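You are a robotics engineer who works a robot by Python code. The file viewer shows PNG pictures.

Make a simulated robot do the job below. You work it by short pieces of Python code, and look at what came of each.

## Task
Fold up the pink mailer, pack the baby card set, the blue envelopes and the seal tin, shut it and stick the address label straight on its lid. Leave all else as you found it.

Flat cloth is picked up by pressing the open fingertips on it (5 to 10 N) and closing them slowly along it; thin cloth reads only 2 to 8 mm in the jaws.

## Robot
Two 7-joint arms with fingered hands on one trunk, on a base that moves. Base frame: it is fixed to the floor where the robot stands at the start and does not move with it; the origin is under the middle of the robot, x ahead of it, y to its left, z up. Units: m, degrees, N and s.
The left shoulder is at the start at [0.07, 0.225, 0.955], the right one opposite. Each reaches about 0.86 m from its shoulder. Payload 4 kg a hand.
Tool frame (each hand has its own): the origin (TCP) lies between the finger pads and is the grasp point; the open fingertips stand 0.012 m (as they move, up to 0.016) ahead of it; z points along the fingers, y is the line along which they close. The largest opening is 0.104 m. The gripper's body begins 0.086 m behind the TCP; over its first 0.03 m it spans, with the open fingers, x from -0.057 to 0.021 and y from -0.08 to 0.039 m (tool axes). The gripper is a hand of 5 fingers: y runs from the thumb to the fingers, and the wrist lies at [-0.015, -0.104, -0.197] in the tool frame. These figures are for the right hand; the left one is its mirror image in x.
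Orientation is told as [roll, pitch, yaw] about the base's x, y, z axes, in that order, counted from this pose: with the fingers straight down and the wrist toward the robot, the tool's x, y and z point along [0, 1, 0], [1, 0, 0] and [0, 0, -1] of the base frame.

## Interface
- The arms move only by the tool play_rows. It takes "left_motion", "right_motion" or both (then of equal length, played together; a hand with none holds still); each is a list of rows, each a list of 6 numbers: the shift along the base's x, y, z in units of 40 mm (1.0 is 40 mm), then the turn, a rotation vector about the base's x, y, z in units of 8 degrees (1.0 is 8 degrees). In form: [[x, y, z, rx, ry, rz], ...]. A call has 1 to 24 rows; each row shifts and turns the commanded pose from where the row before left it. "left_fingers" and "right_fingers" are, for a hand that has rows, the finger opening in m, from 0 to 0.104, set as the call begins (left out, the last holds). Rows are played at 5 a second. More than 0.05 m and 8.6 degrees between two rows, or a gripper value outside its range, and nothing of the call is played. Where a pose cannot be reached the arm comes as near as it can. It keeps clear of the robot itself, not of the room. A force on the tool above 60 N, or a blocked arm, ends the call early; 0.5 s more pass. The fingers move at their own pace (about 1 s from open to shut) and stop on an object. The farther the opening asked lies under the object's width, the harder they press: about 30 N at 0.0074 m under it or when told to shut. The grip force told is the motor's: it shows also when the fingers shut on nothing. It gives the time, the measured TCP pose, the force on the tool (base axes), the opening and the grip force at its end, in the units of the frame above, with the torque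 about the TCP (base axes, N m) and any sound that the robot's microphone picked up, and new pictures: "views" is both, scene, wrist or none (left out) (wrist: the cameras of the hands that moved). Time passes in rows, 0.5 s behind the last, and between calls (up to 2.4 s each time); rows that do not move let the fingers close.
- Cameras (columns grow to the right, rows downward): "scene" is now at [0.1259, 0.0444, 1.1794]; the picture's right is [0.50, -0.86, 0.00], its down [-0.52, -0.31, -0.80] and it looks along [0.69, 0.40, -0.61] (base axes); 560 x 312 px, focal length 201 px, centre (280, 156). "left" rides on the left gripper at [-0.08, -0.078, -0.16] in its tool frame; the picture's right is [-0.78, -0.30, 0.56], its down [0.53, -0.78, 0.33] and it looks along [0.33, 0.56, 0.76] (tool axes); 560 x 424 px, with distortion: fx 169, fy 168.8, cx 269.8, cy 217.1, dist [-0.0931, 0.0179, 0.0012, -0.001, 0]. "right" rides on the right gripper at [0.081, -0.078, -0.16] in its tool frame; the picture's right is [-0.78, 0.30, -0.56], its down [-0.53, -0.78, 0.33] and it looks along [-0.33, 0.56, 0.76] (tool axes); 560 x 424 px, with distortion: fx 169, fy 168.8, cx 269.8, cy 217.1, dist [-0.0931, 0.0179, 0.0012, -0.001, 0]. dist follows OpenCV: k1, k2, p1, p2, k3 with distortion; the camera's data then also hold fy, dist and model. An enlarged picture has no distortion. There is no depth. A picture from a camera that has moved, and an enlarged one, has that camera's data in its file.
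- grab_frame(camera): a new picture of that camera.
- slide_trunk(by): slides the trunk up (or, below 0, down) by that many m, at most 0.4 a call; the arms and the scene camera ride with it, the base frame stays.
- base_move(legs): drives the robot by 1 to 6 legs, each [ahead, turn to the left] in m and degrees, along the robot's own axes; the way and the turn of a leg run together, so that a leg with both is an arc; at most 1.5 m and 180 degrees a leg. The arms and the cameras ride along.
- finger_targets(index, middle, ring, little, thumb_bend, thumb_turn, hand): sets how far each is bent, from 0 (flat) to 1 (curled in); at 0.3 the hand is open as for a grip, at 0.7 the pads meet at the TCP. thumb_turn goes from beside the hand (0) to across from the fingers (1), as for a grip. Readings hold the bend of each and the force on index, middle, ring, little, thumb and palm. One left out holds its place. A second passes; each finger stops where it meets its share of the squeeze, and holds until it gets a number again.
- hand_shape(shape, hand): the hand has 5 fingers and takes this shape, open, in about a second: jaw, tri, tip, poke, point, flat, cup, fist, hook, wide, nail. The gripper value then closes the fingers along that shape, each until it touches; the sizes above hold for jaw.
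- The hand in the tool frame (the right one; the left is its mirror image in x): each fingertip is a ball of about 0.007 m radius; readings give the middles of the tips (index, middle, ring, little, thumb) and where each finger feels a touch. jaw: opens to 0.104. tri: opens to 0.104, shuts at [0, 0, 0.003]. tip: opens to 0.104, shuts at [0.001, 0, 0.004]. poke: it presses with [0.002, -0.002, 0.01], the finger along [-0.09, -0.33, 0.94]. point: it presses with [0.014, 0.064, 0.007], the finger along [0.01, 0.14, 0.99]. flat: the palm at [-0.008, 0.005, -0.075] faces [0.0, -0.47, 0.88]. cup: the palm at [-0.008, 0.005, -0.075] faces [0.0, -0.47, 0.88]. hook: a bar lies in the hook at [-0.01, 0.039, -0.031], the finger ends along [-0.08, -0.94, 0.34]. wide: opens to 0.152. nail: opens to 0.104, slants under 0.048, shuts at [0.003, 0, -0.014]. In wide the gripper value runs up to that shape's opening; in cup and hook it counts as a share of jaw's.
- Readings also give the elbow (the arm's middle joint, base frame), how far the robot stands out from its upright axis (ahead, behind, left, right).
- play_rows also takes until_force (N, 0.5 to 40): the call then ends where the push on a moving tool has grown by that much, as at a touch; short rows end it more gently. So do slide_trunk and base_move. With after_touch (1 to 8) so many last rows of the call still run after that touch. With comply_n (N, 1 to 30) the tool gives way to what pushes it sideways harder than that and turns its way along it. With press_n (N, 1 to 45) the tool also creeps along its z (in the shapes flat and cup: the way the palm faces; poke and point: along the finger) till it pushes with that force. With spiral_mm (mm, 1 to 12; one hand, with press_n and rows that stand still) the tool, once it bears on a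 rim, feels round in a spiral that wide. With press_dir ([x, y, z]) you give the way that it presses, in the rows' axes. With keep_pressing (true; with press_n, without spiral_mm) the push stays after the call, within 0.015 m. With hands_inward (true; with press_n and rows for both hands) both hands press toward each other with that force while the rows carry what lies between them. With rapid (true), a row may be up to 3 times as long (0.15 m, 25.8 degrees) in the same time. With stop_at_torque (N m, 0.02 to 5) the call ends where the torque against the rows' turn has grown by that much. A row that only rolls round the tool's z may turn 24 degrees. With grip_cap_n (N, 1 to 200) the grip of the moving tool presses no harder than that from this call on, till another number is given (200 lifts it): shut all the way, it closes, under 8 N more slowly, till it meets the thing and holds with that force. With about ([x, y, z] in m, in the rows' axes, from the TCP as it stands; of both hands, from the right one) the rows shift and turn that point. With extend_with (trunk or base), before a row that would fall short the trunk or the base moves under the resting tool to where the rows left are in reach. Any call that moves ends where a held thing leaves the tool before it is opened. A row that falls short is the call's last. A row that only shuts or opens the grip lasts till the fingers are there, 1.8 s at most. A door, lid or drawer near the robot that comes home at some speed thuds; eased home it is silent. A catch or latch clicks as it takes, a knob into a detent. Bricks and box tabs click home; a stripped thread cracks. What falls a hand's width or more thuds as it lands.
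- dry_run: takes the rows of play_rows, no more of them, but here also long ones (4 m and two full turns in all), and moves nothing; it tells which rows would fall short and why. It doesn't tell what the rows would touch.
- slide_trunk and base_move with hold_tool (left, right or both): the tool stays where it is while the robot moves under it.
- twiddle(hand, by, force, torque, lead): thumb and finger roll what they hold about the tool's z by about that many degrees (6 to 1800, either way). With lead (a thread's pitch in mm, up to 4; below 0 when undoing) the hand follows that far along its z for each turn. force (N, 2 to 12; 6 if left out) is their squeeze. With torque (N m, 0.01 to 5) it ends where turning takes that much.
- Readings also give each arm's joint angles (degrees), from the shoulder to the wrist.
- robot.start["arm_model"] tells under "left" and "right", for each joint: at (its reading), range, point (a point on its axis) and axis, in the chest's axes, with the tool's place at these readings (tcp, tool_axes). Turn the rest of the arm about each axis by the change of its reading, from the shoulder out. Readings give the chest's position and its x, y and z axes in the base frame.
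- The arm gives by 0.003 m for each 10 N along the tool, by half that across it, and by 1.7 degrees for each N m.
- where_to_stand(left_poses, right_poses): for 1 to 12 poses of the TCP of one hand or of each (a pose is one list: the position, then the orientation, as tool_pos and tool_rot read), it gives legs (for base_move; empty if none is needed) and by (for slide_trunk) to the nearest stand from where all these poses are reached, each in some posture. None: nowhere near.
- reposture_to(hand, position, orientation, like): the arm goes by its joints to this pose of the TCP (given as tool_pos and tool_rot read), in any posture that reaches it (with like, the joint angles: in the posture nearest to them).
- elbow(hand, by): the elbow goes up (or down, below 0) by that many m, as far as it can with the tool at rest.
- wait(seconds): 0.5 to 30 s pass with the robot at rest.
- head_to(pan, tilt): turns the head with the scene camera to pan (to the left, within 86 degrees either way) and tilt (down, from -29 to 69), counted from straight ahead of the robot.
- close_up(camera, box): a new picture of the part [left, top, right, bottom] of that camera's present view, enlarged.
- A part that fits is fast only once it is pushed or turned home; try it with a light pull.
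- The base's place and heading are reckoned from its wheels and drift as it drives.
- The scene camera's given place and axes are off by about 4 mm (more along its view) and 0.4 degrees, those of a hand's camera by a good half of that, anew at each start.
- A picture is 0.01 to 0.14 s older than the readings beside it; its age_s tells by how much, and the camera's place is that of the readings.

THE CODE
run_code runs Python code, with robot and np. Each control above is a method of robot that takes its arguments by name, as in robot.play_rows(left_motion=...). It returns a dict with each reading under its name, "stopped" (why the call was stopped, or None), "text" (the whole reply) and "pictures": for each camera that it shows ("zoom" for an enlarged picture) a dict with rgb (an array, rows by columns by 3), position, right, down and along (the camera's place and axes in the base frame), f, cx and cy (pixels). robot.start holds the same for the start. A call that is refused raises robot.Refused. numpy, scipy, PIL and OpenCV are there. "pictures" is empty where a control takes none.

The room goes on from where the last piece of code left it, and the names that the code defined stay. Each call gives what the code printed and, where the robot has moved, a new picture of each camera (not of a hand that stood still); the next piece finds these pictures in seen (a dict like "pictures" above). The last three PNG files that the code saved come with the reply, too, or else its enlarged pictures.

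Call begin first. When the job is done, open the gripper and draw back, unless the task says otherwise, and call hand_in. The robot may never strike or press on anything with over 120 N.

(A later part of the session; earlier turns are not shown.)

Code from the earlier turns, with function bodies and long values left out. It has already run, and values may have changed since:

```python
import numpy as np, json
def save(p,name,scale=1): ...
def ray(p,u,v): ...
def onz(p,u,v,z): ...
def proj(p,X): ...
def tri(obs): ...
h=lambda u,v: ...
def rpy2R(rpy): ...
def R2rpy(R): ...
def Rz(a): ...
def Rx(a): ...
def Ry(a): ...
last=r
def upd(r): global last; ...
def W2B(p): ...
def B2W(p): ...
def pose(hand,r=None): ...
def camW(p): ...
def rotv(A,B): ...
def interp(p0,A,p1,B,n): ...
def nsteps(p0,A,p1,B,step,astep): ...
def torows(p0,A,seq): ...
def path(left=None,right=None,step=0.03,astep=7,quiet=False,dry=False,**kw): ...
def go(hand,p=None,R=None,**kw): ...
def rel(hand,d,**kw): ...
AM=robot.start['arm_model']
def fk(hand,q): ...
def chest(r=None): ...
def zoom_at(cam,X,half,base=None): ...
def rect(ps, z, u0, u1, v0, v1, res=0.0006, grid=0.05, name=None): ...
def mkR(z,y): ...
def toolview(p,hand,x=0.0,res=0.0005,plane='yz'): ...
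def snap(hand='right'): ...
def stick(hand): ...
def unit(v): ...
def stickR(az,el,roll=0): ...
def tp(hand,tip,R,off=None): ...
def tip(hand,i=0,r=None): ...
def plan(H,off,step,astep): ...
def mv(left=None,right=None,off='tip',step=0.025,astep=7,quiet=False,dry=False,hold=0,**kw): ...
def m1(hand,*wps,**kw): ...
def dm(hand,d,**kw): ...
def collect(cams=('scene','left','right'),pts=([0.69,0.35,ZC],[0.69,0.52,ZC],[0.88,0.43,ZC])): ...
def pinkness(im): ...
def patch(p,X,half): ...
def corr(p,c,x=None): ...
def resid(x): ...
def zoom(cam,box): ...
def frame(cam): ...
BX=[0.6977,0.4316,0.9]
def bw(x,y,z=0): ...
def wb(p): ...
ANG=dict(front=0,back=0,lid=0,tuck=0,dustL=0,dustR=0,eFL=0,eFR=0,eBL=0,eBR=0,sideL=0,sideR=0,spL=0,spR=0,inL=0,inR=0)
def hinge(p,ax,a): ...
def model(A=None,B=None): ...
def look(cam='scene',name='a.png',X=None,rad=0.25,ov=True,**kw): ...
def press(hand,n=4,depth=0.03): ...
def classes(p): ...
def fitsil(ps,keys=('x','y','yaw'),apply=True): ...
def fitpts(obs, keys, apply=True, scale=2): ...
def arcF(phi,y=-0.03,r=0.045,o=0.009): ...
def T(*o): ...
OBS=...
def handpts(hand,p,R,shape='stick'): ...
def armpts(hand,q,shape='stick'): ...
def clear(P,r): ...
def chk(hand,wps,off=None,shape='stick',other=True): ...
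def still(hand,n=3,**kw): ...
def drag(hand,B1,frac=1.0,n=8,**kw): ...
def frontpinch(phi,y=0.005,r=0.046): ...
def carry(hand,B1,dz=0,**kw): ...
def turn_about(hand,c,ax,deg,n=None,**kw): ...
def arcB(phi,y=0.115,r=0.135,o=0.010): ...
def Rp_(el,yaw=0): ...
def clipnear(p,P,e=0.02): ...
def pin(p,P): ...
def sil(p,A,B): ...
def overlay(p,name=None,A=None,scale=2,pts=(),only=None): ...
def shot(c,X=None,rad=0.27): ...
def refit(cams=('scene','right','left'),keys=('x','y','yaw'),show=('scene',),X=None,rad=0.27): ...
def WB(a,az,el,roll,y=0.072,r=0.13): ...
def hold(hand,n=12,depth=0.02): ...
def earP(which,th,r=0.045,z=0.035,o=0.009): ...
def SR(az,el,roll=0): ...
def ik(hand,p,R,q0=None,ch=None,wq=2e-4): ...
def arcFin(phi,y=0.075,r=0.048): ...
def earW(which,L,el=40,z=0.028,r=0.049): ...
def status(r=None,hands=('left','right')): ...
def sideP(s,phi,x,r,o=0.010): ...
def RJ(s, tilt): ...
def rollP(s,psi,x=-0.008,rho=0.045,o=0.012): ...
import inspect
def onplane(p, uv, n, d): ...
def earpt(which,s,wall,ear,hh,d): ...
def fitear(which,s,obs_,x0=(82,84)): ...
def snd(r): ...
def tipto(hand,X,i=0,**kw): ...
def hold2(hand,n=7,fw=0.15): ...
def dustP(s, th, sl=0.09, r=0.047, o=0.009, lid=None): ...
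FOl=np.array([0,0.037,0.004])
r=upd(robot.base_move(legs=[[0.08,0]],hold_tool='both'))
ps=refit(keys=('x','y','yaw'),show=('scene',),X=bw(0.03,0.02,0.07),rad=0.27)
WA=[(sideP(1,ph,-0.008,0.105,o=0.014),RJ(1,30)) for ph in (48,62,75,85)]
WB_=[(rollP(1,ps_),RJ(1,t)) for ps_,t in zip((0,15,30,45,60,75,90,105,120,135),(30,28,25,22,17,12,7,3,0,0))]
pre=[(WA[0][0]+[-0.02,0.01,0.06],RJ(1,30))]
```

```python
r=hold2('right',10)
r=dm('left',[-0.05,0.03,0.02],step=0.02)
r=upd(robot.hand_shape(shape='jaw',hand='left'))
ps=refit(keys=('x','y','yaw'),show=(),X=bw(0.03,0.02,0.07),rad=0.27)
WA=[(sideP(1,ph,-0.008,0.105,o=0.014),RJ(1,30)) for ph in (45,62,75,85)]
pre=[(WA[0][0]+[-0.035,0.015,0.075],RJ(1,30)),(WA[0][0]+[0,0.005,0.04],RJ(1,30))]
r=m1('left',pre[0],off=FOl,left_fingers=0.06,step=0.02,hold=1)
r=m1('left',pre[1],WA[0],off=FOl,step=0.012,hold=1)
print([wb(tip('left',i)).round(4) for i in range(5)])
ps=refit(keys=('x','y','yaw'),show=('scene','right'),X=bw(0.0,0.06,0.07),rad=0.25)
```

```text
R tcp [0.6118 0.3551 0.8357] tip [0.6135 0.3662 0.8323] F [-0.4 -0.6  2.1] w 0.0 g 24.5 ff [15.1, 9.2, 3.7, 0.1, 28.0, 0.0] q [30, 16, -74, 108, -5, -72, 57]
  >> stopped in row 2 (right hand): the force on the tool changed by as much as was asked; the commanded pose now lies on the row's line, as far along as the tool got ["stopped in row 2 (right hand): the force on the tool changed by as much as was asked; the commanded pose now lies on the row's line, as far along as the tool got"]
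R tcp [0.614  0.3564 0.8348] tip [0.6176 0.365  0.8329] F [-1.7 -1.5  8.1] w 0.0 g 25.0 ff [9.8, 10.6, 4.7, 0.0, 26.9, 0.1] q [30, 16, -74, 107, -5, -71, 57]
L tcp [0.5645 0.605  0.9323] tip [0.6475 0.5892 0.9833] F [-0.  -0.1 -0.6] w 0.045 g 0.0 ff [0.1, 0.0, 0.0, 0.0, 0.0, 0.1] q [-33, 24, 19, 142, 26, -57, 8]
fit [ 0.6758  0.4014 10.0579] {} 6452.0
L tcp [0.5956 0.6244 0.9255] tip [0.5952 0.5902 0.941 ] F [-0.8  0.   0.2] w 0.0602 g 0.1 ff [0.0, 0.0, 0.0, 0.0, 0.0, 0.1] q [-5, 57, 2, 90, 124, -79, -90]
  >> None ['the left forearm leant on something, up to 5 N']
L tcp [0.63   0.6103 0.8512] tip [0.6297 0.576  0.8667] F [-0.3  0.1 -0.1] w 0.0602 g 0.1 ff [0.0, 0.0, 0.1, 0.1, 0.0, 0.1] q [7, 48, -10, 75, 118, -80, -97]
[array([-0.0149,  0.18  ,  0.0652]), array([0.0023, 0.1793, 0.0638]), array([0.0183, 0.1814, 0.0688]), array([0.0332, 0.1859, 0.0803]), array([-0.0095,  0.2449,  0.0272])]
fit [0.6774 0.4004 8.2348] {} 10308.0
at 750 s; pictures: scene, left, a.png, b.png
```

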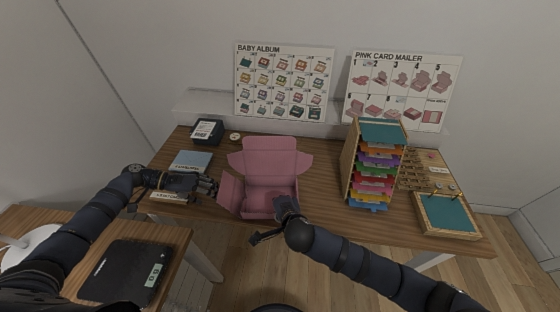

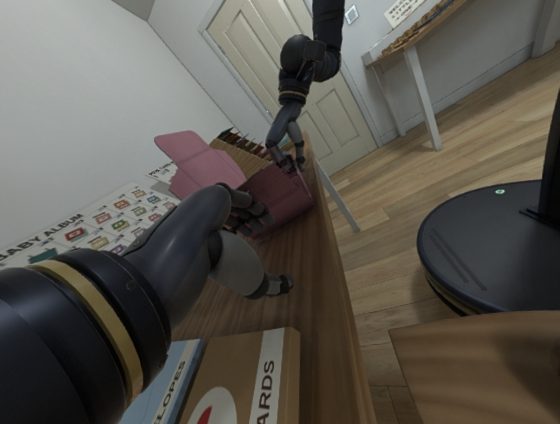

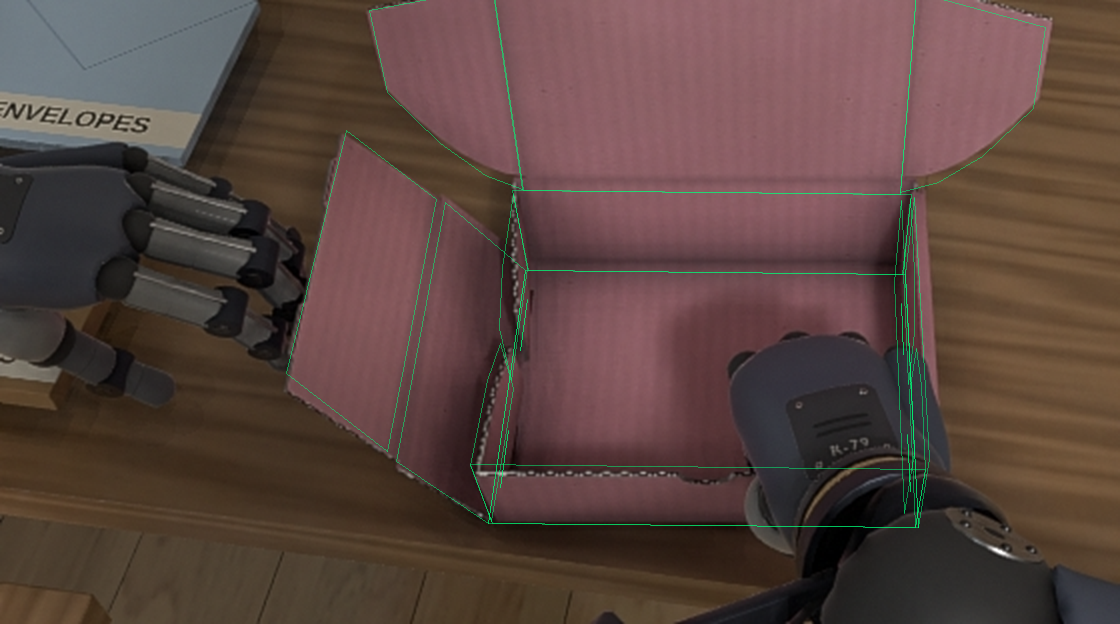

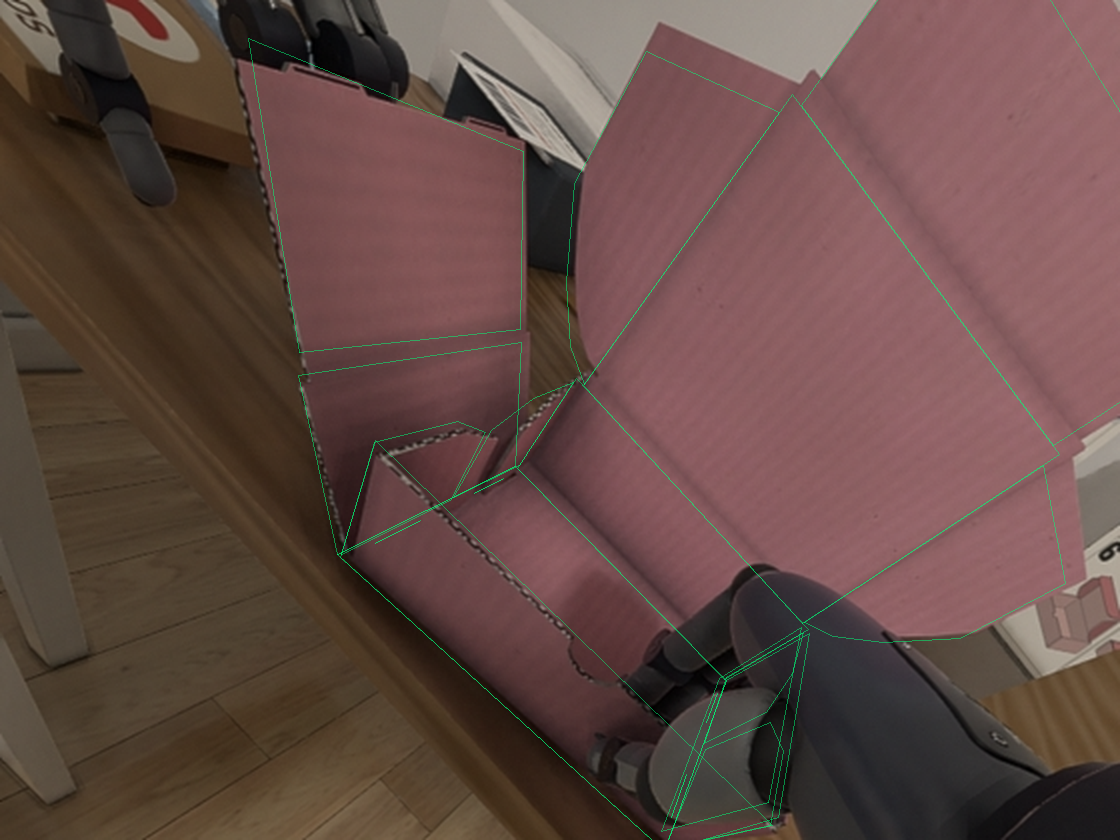

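```python
print(OBS)
print(W2B([0,0,0]), B2W(last['left_elbow']))
p0=camW(robot.start['pictures']['scene']); save(p0,'a.png',2)
r=upd(robot.head_to(pan=86,tilt=35))
p1=frame('scene'); save(p1,'b.png',2)
print(p0['position'],p1['position'])
```

```text
{'rack': ([0.695, -0.04, 0.8], [0.93, 0.138, 0.87]), 'lamp': ([0.05, 0.74, 1.15], [0.14, 1.1, 1.2]), 'table': ([0.585, -0.45, 0.76], [1.1, 0.97, 0.8]), 'desk': ([-1, 0.665, 0.69], [0.585, 1.3, 0.76]), 'goods': ([0.61, 0.69, 0.8], [0.86, 0.85, 0.84]), 'printer': ([0.92, 0.69, 0.8], [1.06, 0.83, 0.875]), 'ledge': ([1.055, -0.4, 0.8], [1.3, 1, 1.2]), 'rack2': ([0.73, -0.04, 0.87], [0.93, 0.138, 0.95]), 'rack3': ([0.775, -0.04, 0.95], [0.93, 0.138, 1.04])}
[0. 0. 0.] [0.3122 0.7629 1.0376]
[0.0744 0.1108 1.1794] [0.2385 0.3913 1.4855]
at 751 s; pictures: scene, a.png, b.png
```

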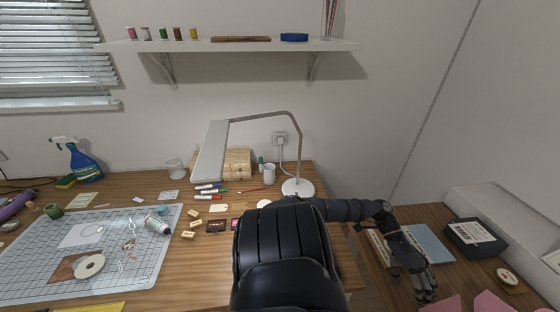

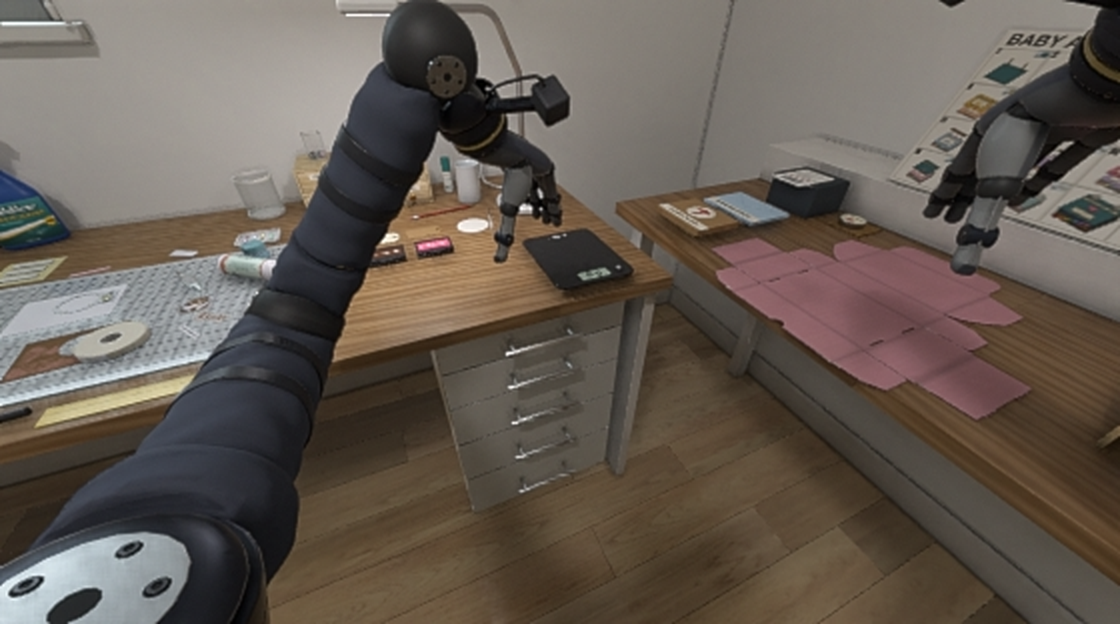

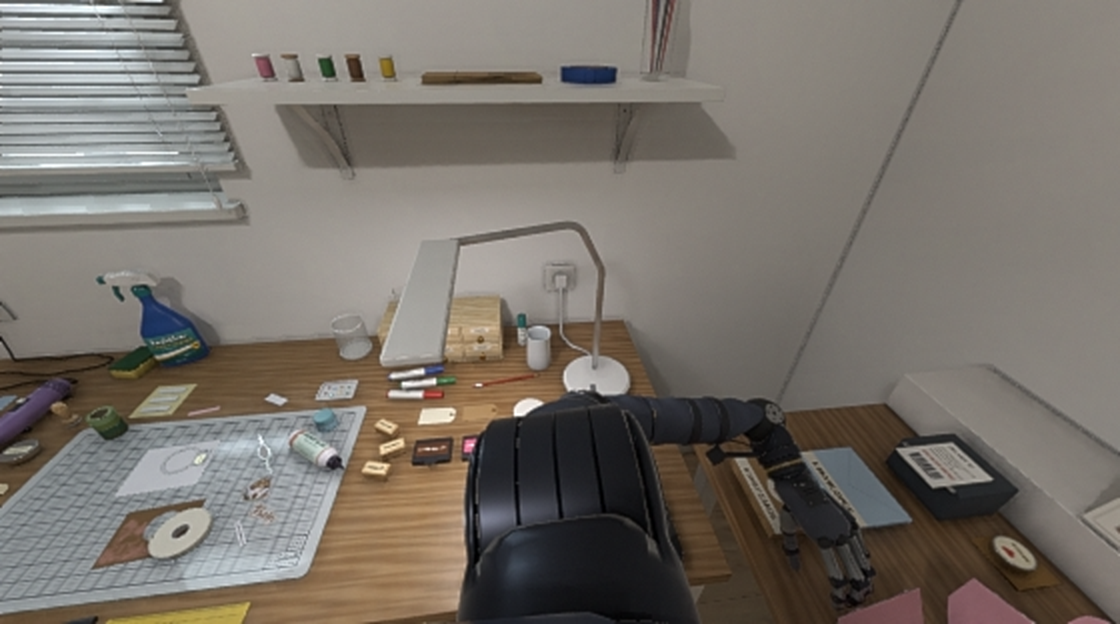

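```python
for uv in [(382,360),(444,360),(420,240),(458,240)]: print(onz(p1,*h(*uv),1.185).round(3))
print('foot now',onz(p1,*h(596,375),0.778).round(3),'foot start',onz(p0,*h(522,203),0.778).round(3))
print('head start',onz(p0,*h(338,5),1.185).round(3))
r=upd(robot.head_to(pan=10,tilt=52))
# replay the turn in my arm model: how near did the elbow come?
q0=np.array([-33,24,19,142,26,-57,8.]);q1=np.array([-5,57,2,90,124,-79,-90.])
for t in np.linspace(0,1,6):
    q=q0+(q1-q0)*t;P_,r_=armpts('left',q,'x');print(round(t,1),clear(P_,r_))
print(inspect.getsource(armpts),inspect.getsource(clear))
```

```text
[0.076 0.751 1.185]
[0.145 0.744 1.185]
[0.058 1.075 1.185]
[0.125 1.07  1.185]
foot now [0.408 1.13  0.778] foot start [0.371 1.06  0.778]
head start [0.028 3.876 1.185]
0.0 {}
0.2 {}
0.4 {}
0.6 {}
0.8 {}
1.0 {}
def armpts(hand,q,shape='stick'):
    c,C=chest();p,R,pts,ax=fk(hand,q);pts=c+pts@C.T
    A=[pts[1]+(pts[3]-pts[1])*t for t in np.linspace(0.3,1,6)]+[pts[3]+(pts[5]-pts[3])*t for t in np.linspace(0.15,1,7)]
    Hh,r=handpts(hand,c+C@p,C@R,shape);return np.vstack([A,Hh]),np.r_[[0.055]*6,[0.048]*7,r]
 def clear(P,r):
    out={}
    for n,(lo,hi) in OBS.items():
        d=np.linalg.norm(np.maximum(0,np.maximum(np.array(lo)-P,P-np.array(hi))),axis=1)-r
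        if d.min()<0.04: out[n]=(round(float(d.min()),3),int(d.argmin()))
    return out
at 753 s; pictures: scene
```

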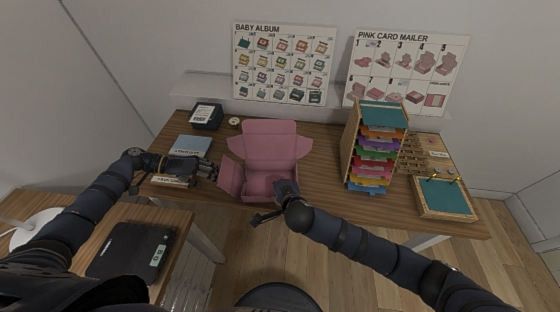

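```python
ps=refit(keys=('x','y','yaw'),show=(),X=bw(0.0,0.03,0.07),rad=0.25)
WA=[(sideP(1,ph,-0.008,0.105,o=0.014),RJ(1,30)) for ph in (45,62,75,85)]
r=m1('left',*WA[1:],off=FOl,step=0.006,hold=1)
print([wb(tip('left',i)).round(4) for i in (0,1,4)]);status(r,['right'])
ANG['sideL']=88
look('scene','a.png',X=bw(0,0.06,0.07),rad=0.2)
look('right','b.png',X=bw(0.0,0.08,0.08),rad=0.15,ov=False)
```

```text
fit [0.6772 0.4005 7.8273] {} 10513.0
L tcp [0.6474 0.5478 0.8885] tip [0.6457 0.5135 0.9039] F [-0.4  0.5 -0.3] w 0.0602 g 0.0 ff [0.1, 0.2, 0.0, 0.0, 0.1, 0.0] q [12, 46, -13, 84, 114, -76, -86]
[array([-0.0158,  0.1163,  0.1024]), array([0.0014, 0.1156, 0.101 ]), array([-0.0103,  0.1812,  0.0645])]
R tcp [0.6146 0.3542 0.8345] tip [0.6189 0.3629 0.8319] F [ 0.6 -2.   9.8] w 0.0 g 25.0 ff [11.3, 10.7, 2.7, 0.1, 24.1, 0.0] q [29, 16, -74, 107, -5, -71, 57]
at 756 s; pictures: scene, left, a.png, b.png
```

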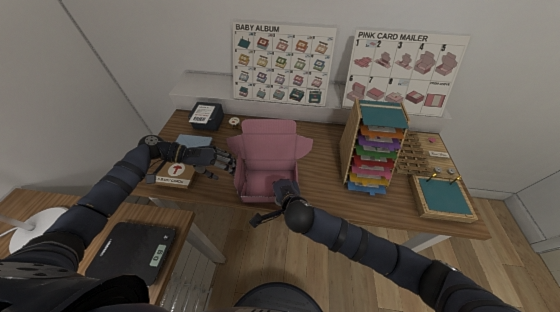

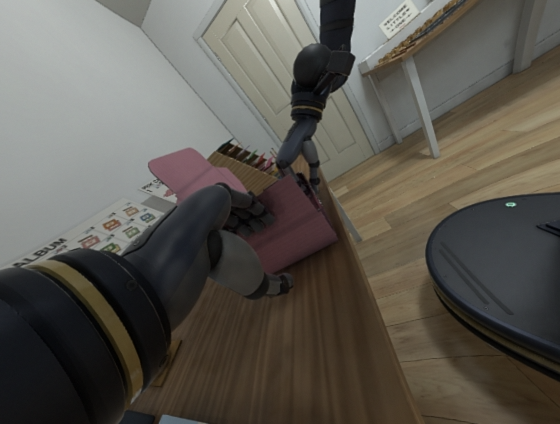

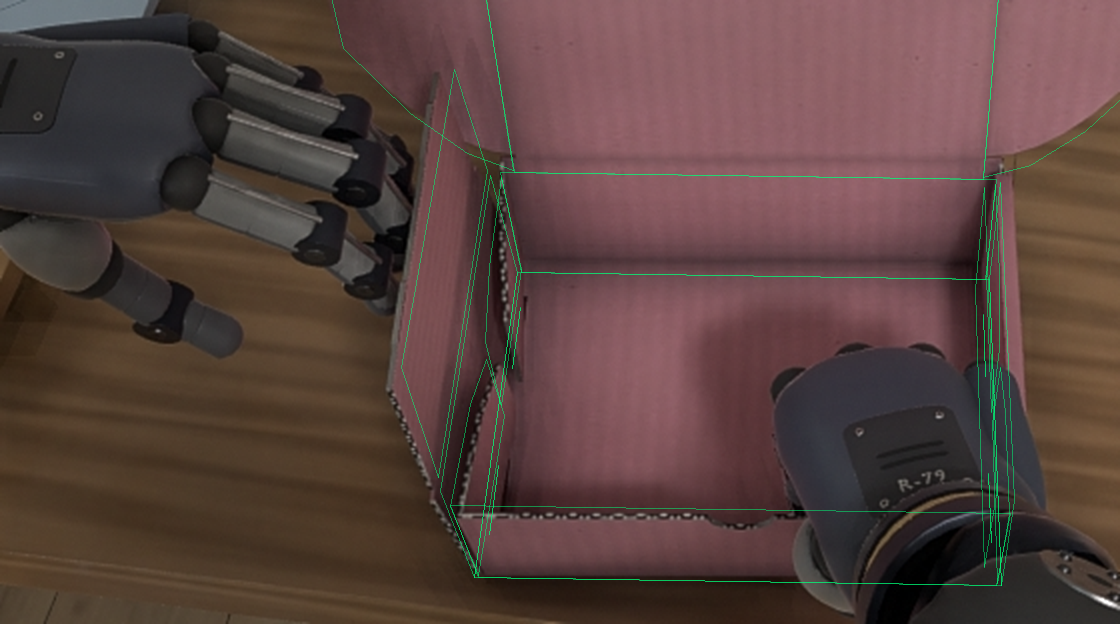

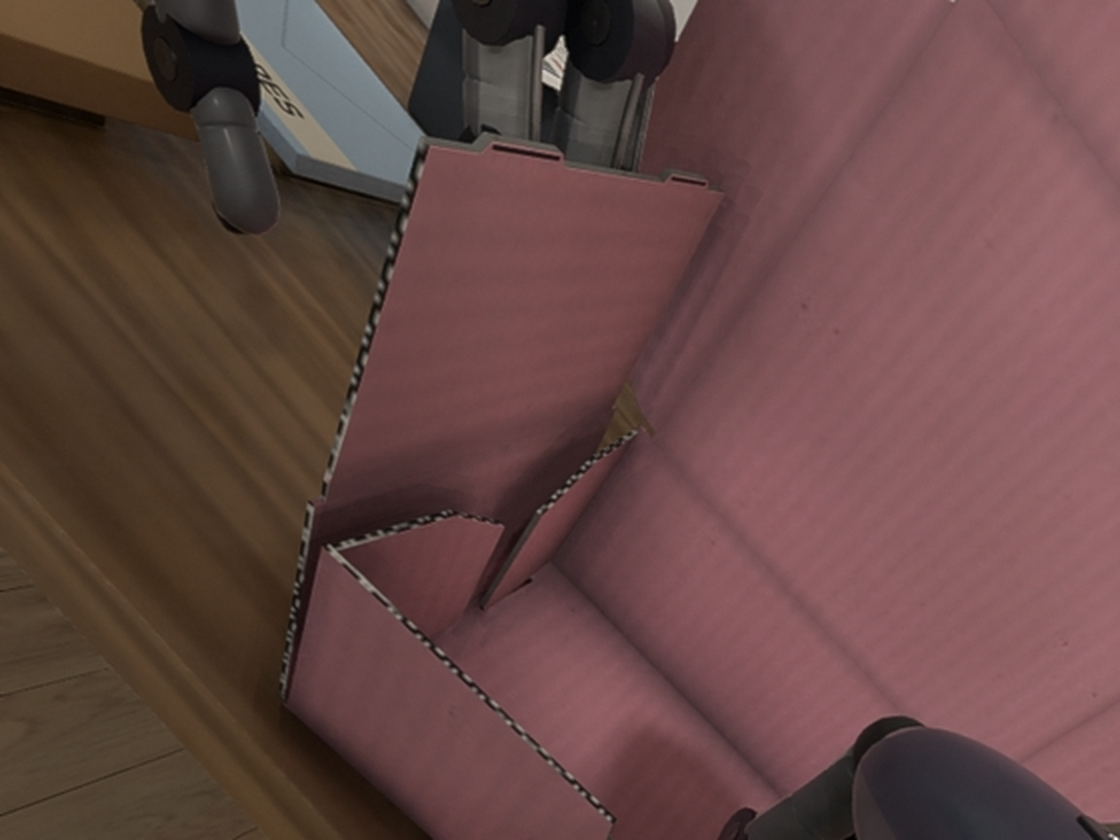

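```python
WB_=[(rollP(1,ps_),RJ(1,t)) for ps_,t in zip((0,15,30,45,60,75,90,105,120,135),(30,28,25,22,17,12,7,3,0,0))]
r=m1('left',*WB_[:4],off=FOl,step=0.005,hold=1)
r=m1('left',*WB_[4:7],off=FOl,step=0.005,hold=1)
print([wb(tip('left',i)).round(4) for i in (0,1,4)]);status(r,['right'])
ANG.update(sideL=90,spL=45,inL=45)
ps=refit(keys=('x','y','yaw'),show=('scene',),X=bw(0.0,0.03,0.07),rad=0.2)
look('right','b.png',X=bw(-0.03,0.08,0.06),rad=0.09,ov=False)
look('left','c.png',X=bw(-0.05,0.08,0.05),rad=0.07,ov=False)
```

```text
L tcp [0.6564 0.5049 0.8972] tip [0.6551 0.4688 0.9079] F [0.  1.1 1.6] w 0.0594 g 0.0 ff [0.4, 1.2, 0.0, 0.1, 0.0, 0.0] q [16, 46, -20, 92, 104, -70, -74]
L tcp [0.6595 0.4812 0.8752] tip [0.6584 0.4437 0.8766] F [0.5 0.5 1.6] w 0.0608 g 0.1 ff [0.1, 0.8, 0.0, 0.1, 0.1, 0.0] q [24, 44, -31, 97, 86, -70, -59]
[array([-0.0128,  0.0454,  0.0751]), array([0.005 , 0.0438, 0.0748]), array([-0.0074,  0.1199,  0.0649])]
R tcp [0.6158 0.3551 0.833 ] tip [0.6202 0.3633 0.83  ] F [ 1.3 -0.8  9.6] w 0.0 g 25.6 ff [12.6, 10.8, 2.6, 0.1, 23.8, 0.0] q [29, 16, -74, 107, -5, -71, 57]
fit [0.6794 0.3973 8.5303] {} 5457.0
at 762 s; pictures: scene, left, a.png, b.png, c.png
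```

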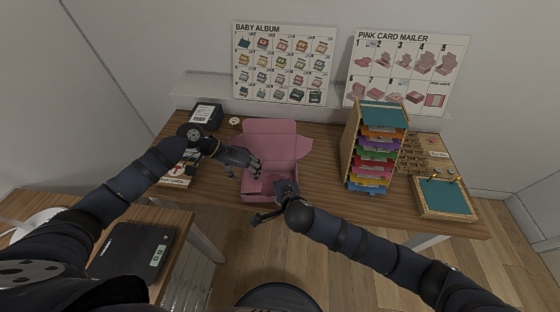

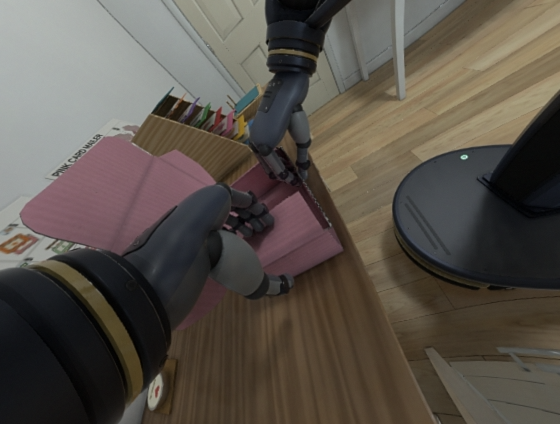

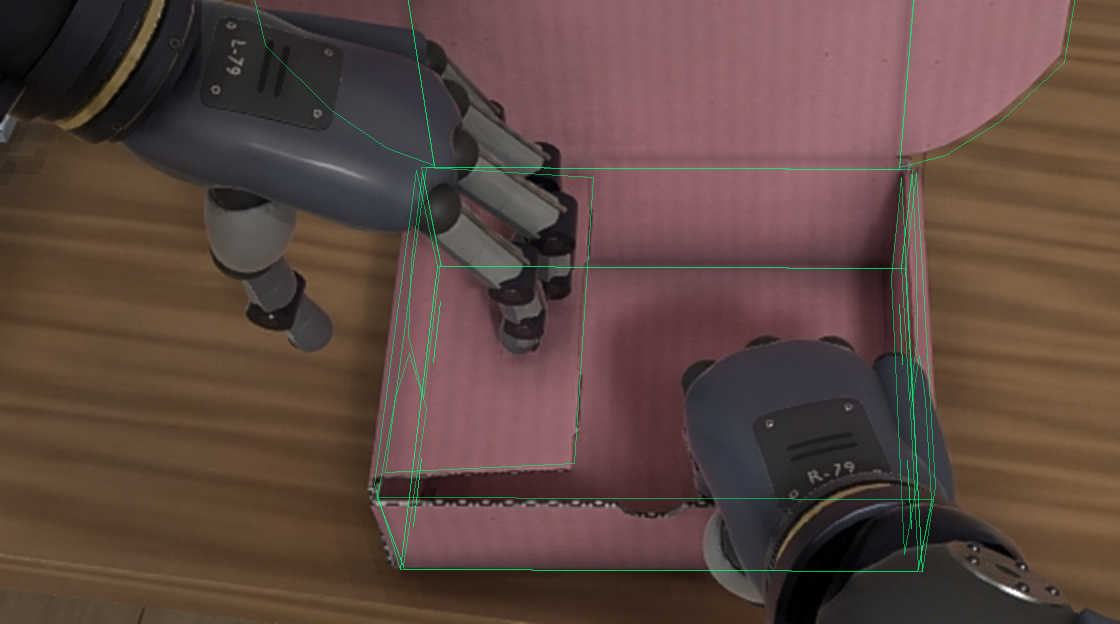

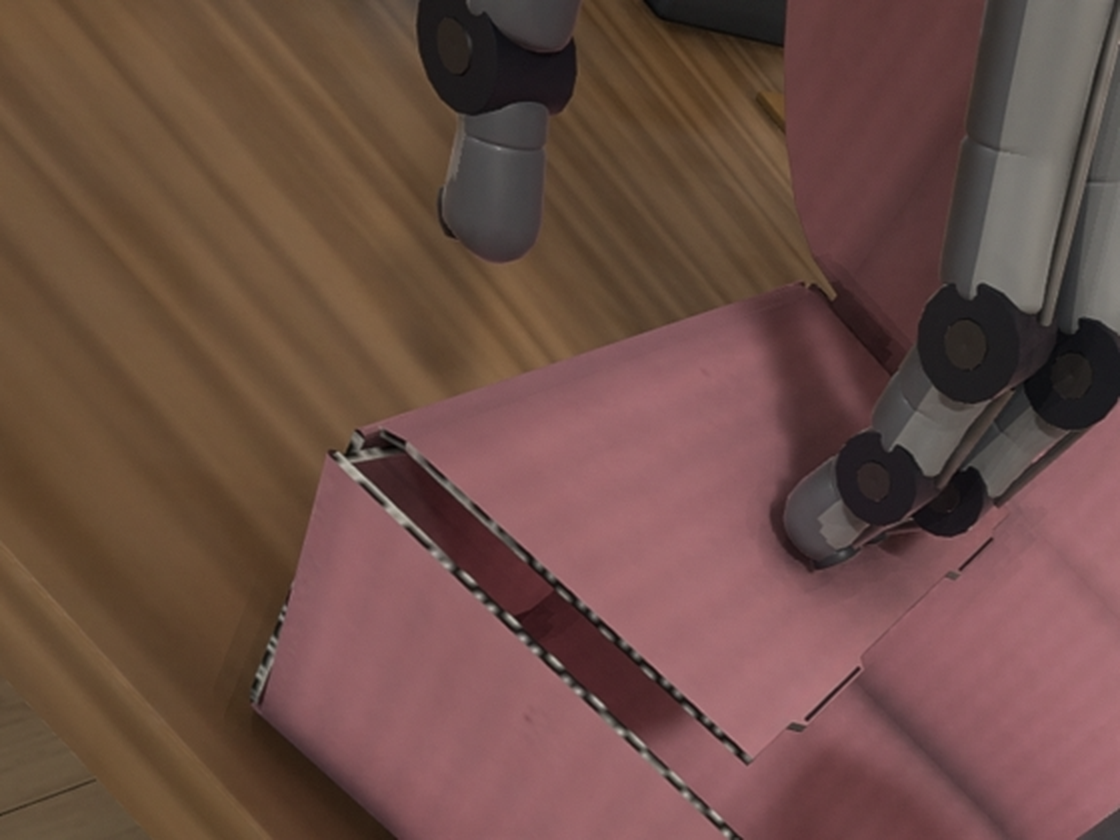

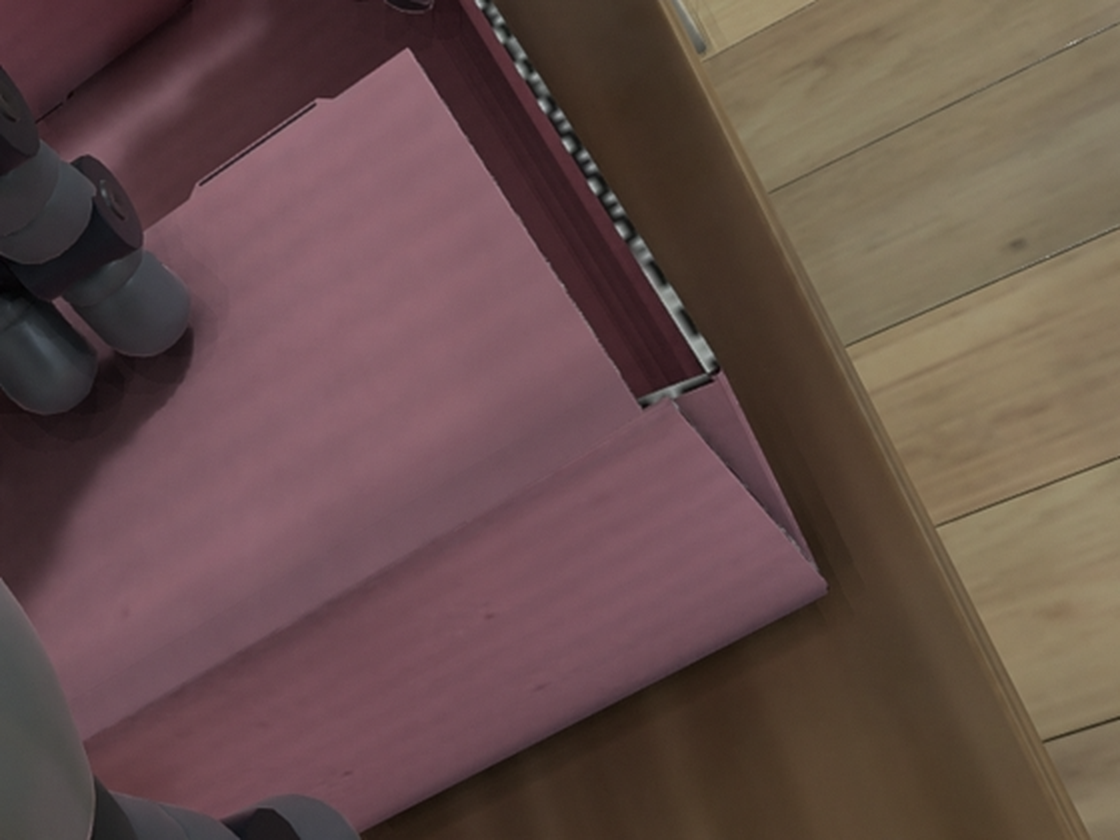

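```python
d=Rz(BX[2])@np.array([0.0035,0,0])
dd=W2B(Rz(BX[2])@np.array([0.05,0,-1.]))
r=dm('right',d,step=0.001,hold=3,press_n=10,press_dir=[float(x) for x in dd/np.linalg.norm(dd)],keep_pressing=True)
ps=refit(keys=('x','y','yaw'),show=(),X=bw(0.0,0.03,0.07),rad=0.2)
for ps_ in (105,120,135):
    r=m1('left',(rollP(1,ps_),RJ(1,{105:3,120:0,135:0}[ps_])),off=FOl,step=0.004,hold=1)
    if sum(r['left_finger forces'])>5: break
print([wb(tip('left',i)).round(4) for i in (0,1,4)]);status(r,['right'])
look('scene','a.png',X=bw(-0.02,0.06,0.05),rad=0.12,ov=False)
look('right','b.png',X=bw(-0.03,0.08,0.05),rad=0.07,ov=False)
look('left','c.png',X=bw(-0.05,0.08,0.05),rad=0.07,ov=False)
```

```text
R tcp [0.6173 0.3565 0.8339] tip [0.621  0.3671 0.8321] F [-3.1 -2.9  9.7] w 0.0 g 25.1 ff [14.0, 8.8, 1.5, 0.1, 25.5, 0.0] q [30, 16, -73, 106, -5, -71, 57]
fit [0.6797 0.3983 8.9444] {} 4493.0
L tcp [0.658  0.4769 0.8677] tip [0.6576 0.4393 0.8659] F [-0.5 -0.3  0.7] w 0.0602 g 0.0 ff [0.1, 0.7, 0.1, 0.1, 0.0, 0.0] q [26, 44, -34, 98, 81, -71, -54]
L tcp [0.659  0.4821 0.8565] tip [0.6585 0.4447 0.8532] F [-1.1 -0.3  1.3] w 0.06 g 0.0 ff [0.0, 0.9, 0.0, 0.1, 0.0, 0.0] q [26, 43, -35, 96, 79, -71, -54]
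L tcp [0.6577 0.484  0.8455] tip [0.6572 0.4466 0.8422] F [ 0.8 -0.2  1.5] w 0.06 g 0.0 ff [0.2, 0.8, 0.0, 0.0, 0.1, 0.0] q [25, 43, -35, 95, 78, -70, -55]
[array([-0.0147,  0.0512,  0.0407]), array([0.0026, 0.0513, 0.0399]), array([-0.0092,  0.1263,  0.04  ])]
R tcp [0.6177 0.3568 0.8337] tip [0.6224 0.3665 0.832 ] F [-2.7 -0.5  9. ] w 0.0 g 25.0 ff [12.3, 10.6, 1.5, 0.1, 25.7, 0.0] q [30, 16, -73, 106, -5, -71, 57]
at 768 s; pictures: scene, left, a.png, b.png, c.png
```

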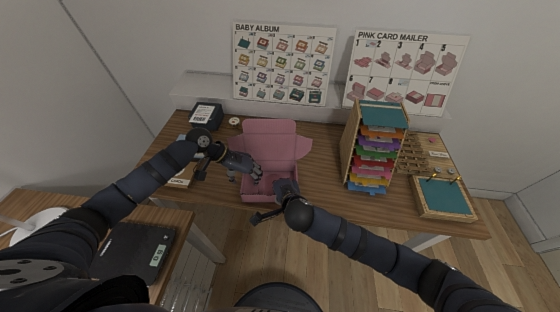

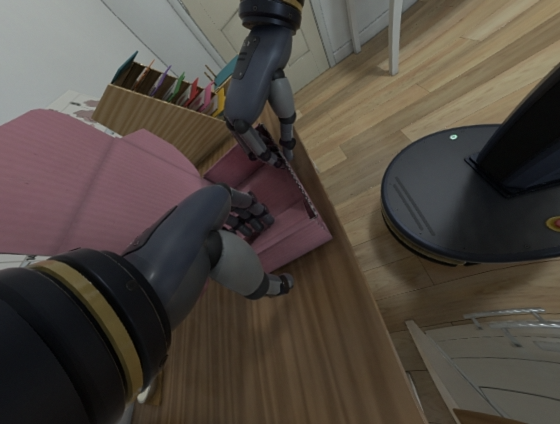

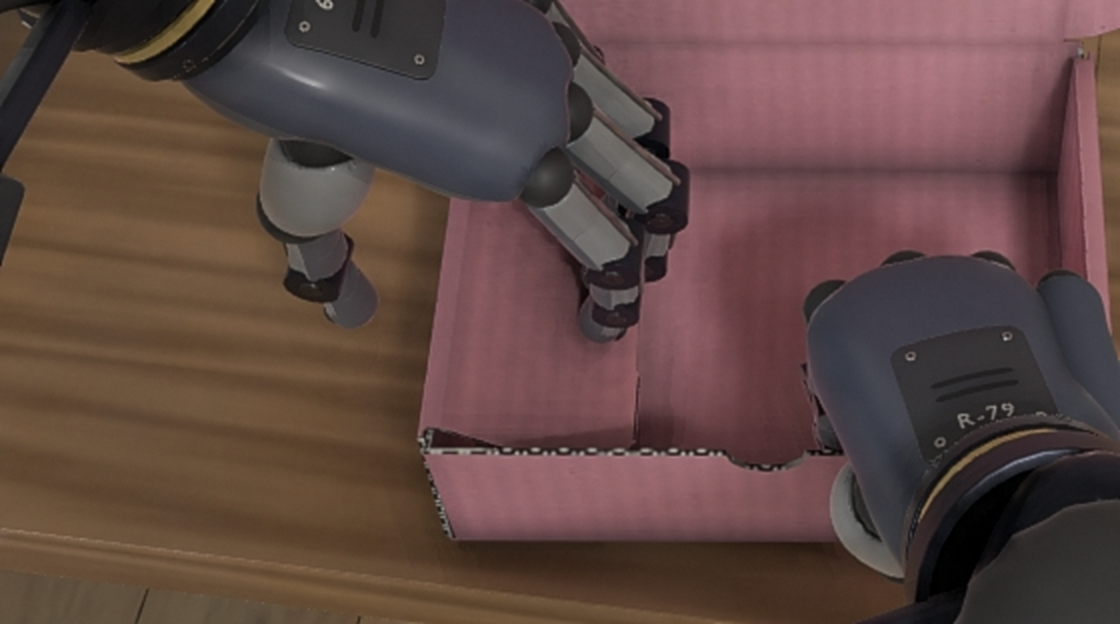

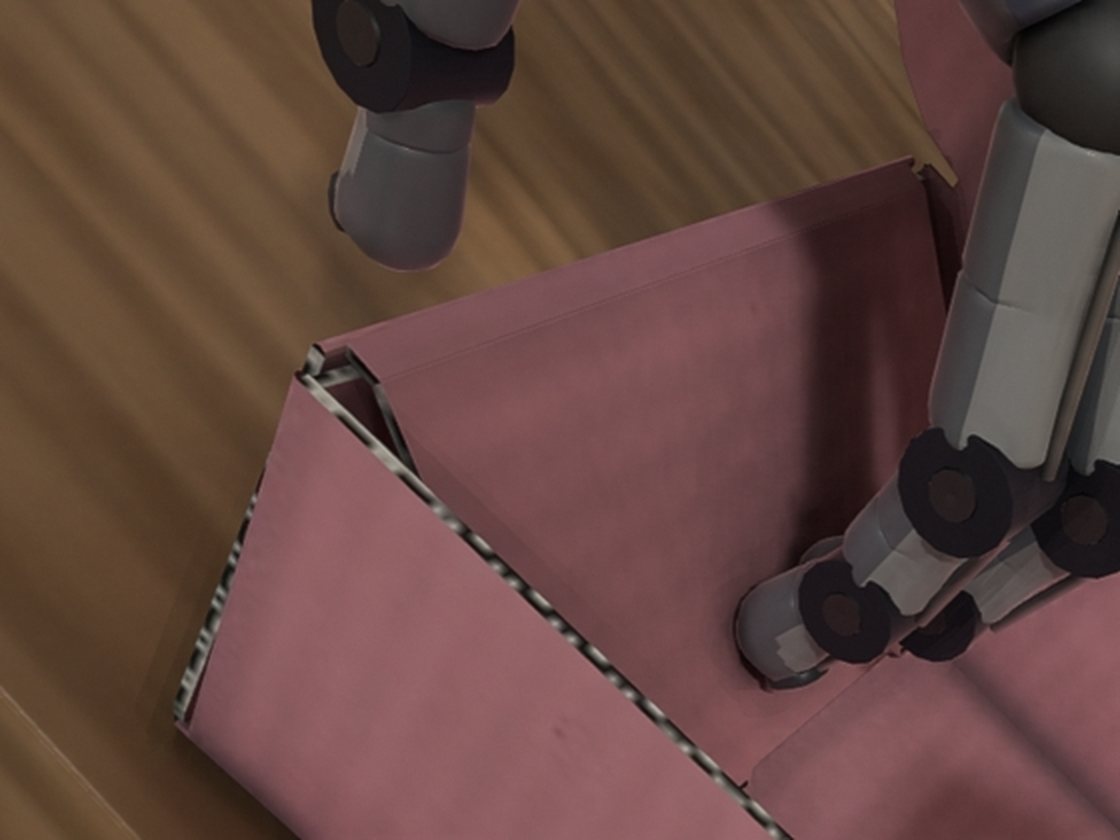

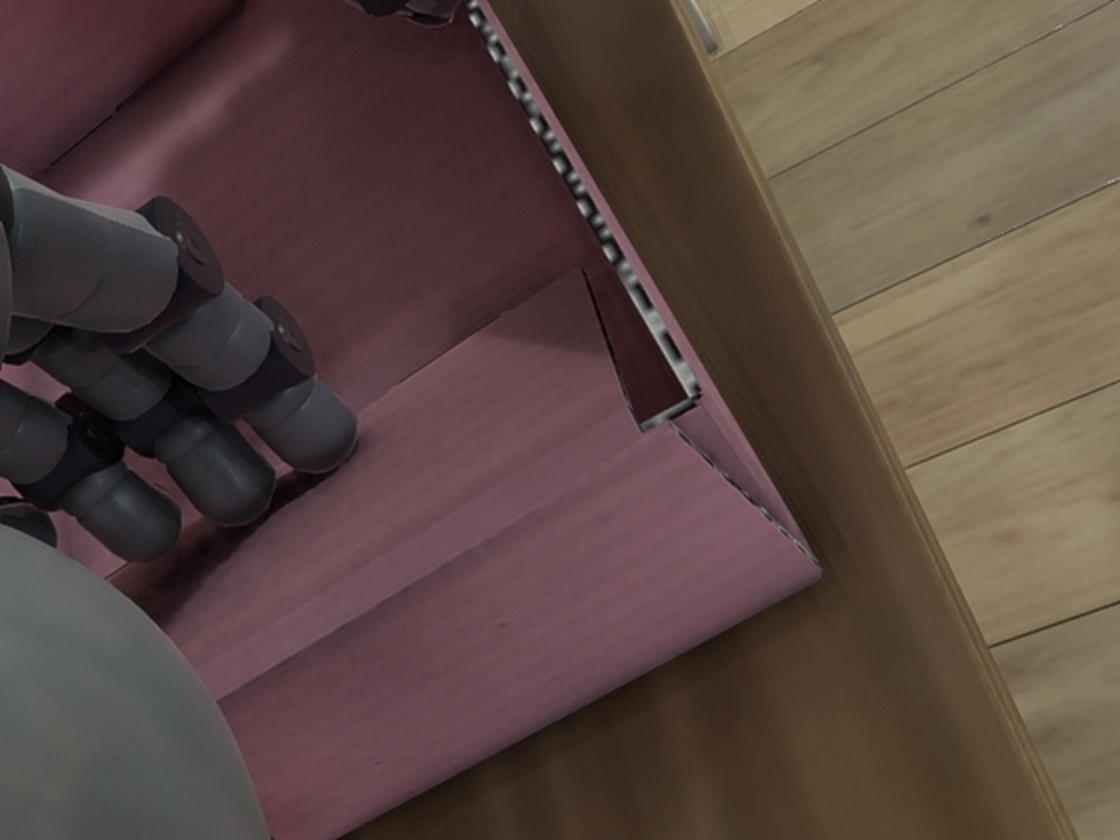

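```python
def tcpL(w,z): return (bw(-0.008,0.0955-w/2,z),RJ(1,0))
for w,z in ((0.05,0.042),(0.04,0.038),(0.034,0.034),(0.026,0.030),(0.018,0.028),(0.010,0.028)):
    y=0.0955-w/2+(0.012 if w>0.045 else 0.004 if w>0.038 else 0)
    r=m1('left',(bw(-0.008,y,z),RJ(1,0)),off='tcp',step=0.003,hold=2,left_fingers=w,grip_cap_n=10)
    print('   ',snd(r),[wb(tip('left',i)).round(4) for i in (0,4)])
    if sum(r['left_finger forces'][:4])>5 or snd(r): break
look('scene','a.png',X=bw(-0.02,0.06,0.05),rad=0.12,ov=False)
look('right','b.png',X=bw(-0.03,0.08,0.05),rad=0.07,ov=False)
look('left','c.png',X=bw(-0.05,0.08,0.05),rad=0.07,ov=False)
```

```text
L tcp [0.6602 0.4781 0.8425] tip [0.6584 0.4464 0.8381] F [ 0.  -0.3  0.6] w 0.0475 g 0.1 ff [0.6, 0.3, 0.0, 0.1, 0.0, 0.1] q [26, 42, -36, 95, 77, -70, -54]
    [] [array([-0.0136,  0.0508,  0.0366]), array([-0.0067,  0.1108,  0.0387])]
L tcp [0.6588 0.477  0.8403] tip [0.6572 0.4526 0.8368] F [0.4 0.4 0.9] w 0.036 g 3.0 ff [0.8, 0.1, 0.2, 0.0, 2.9, 0.0] q [26, 42, -36, 95, 77, -70, -54]
    [] [array([-0.0138,  0.0571,  0.0353]), array([-0.0089,  0.1042,  0.0366])]
L tcp [0.6594 0.4751 0.8357] tip [0.6571 0.4513 0.831 ] F [0.2 1.5 2.5] w 0.0348 g 1.5 ff [0.4, 0.1, 0.7, 0.0, 1.8, 0.1] q [25, 42, -36, 95, 77, -69, -55]
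    [] [array([-0.0141,  0.0558,  0.0295]), array([-0.0083,  0.1053,  0.0303])]
L tcp [0.6599 0.4797 0.8325] tip [0.6568 0.4609 0.8294] F [-1.4  5.9  4.3] w 0.0305 g 9.8 ff [1.2, 0.1, 0.3, 0.0, 7.4, 0.0] q [25, 42, -36, 94, 77, -69, -55]
    [] [array([-0.0129,  0.0654,  0.0279]), array([-0.0073,  0.1011,  0.029 ])]
L tcp [0.6575 0.4823 0.8306] tip [0.6533 0.4665 0.8274] F [0.3 5.7 4.7] w 0.0219 g 10.0 ff [1.4, 0.0, 0.0, 0.0, 7.6, 0.0] q [24, 42, -36, 94, 77, -69, -56]
    [] [array([-0.0155,  0.0715,  0.0259]), array([-0.0083,  0.1017,  0.0266])]
L tcp [0.6583 0.4838 0.8287] tip [0.6562 0.4682 0.8258] F [0.9 3.3 5.7] w 0.02 g 10.5 ff [4.5, 1.2, 0.1, 0.0, 8.2, 0.0] q [24, 42, -36, 93, 78, -69, -57]
    [] [array([-0.0123,  0.0727,  0.0243]), array([-0.0067,  0.1008,  0.0254])]
at 775 s; pictures: scene, left, a.png, b.png, c.png
```

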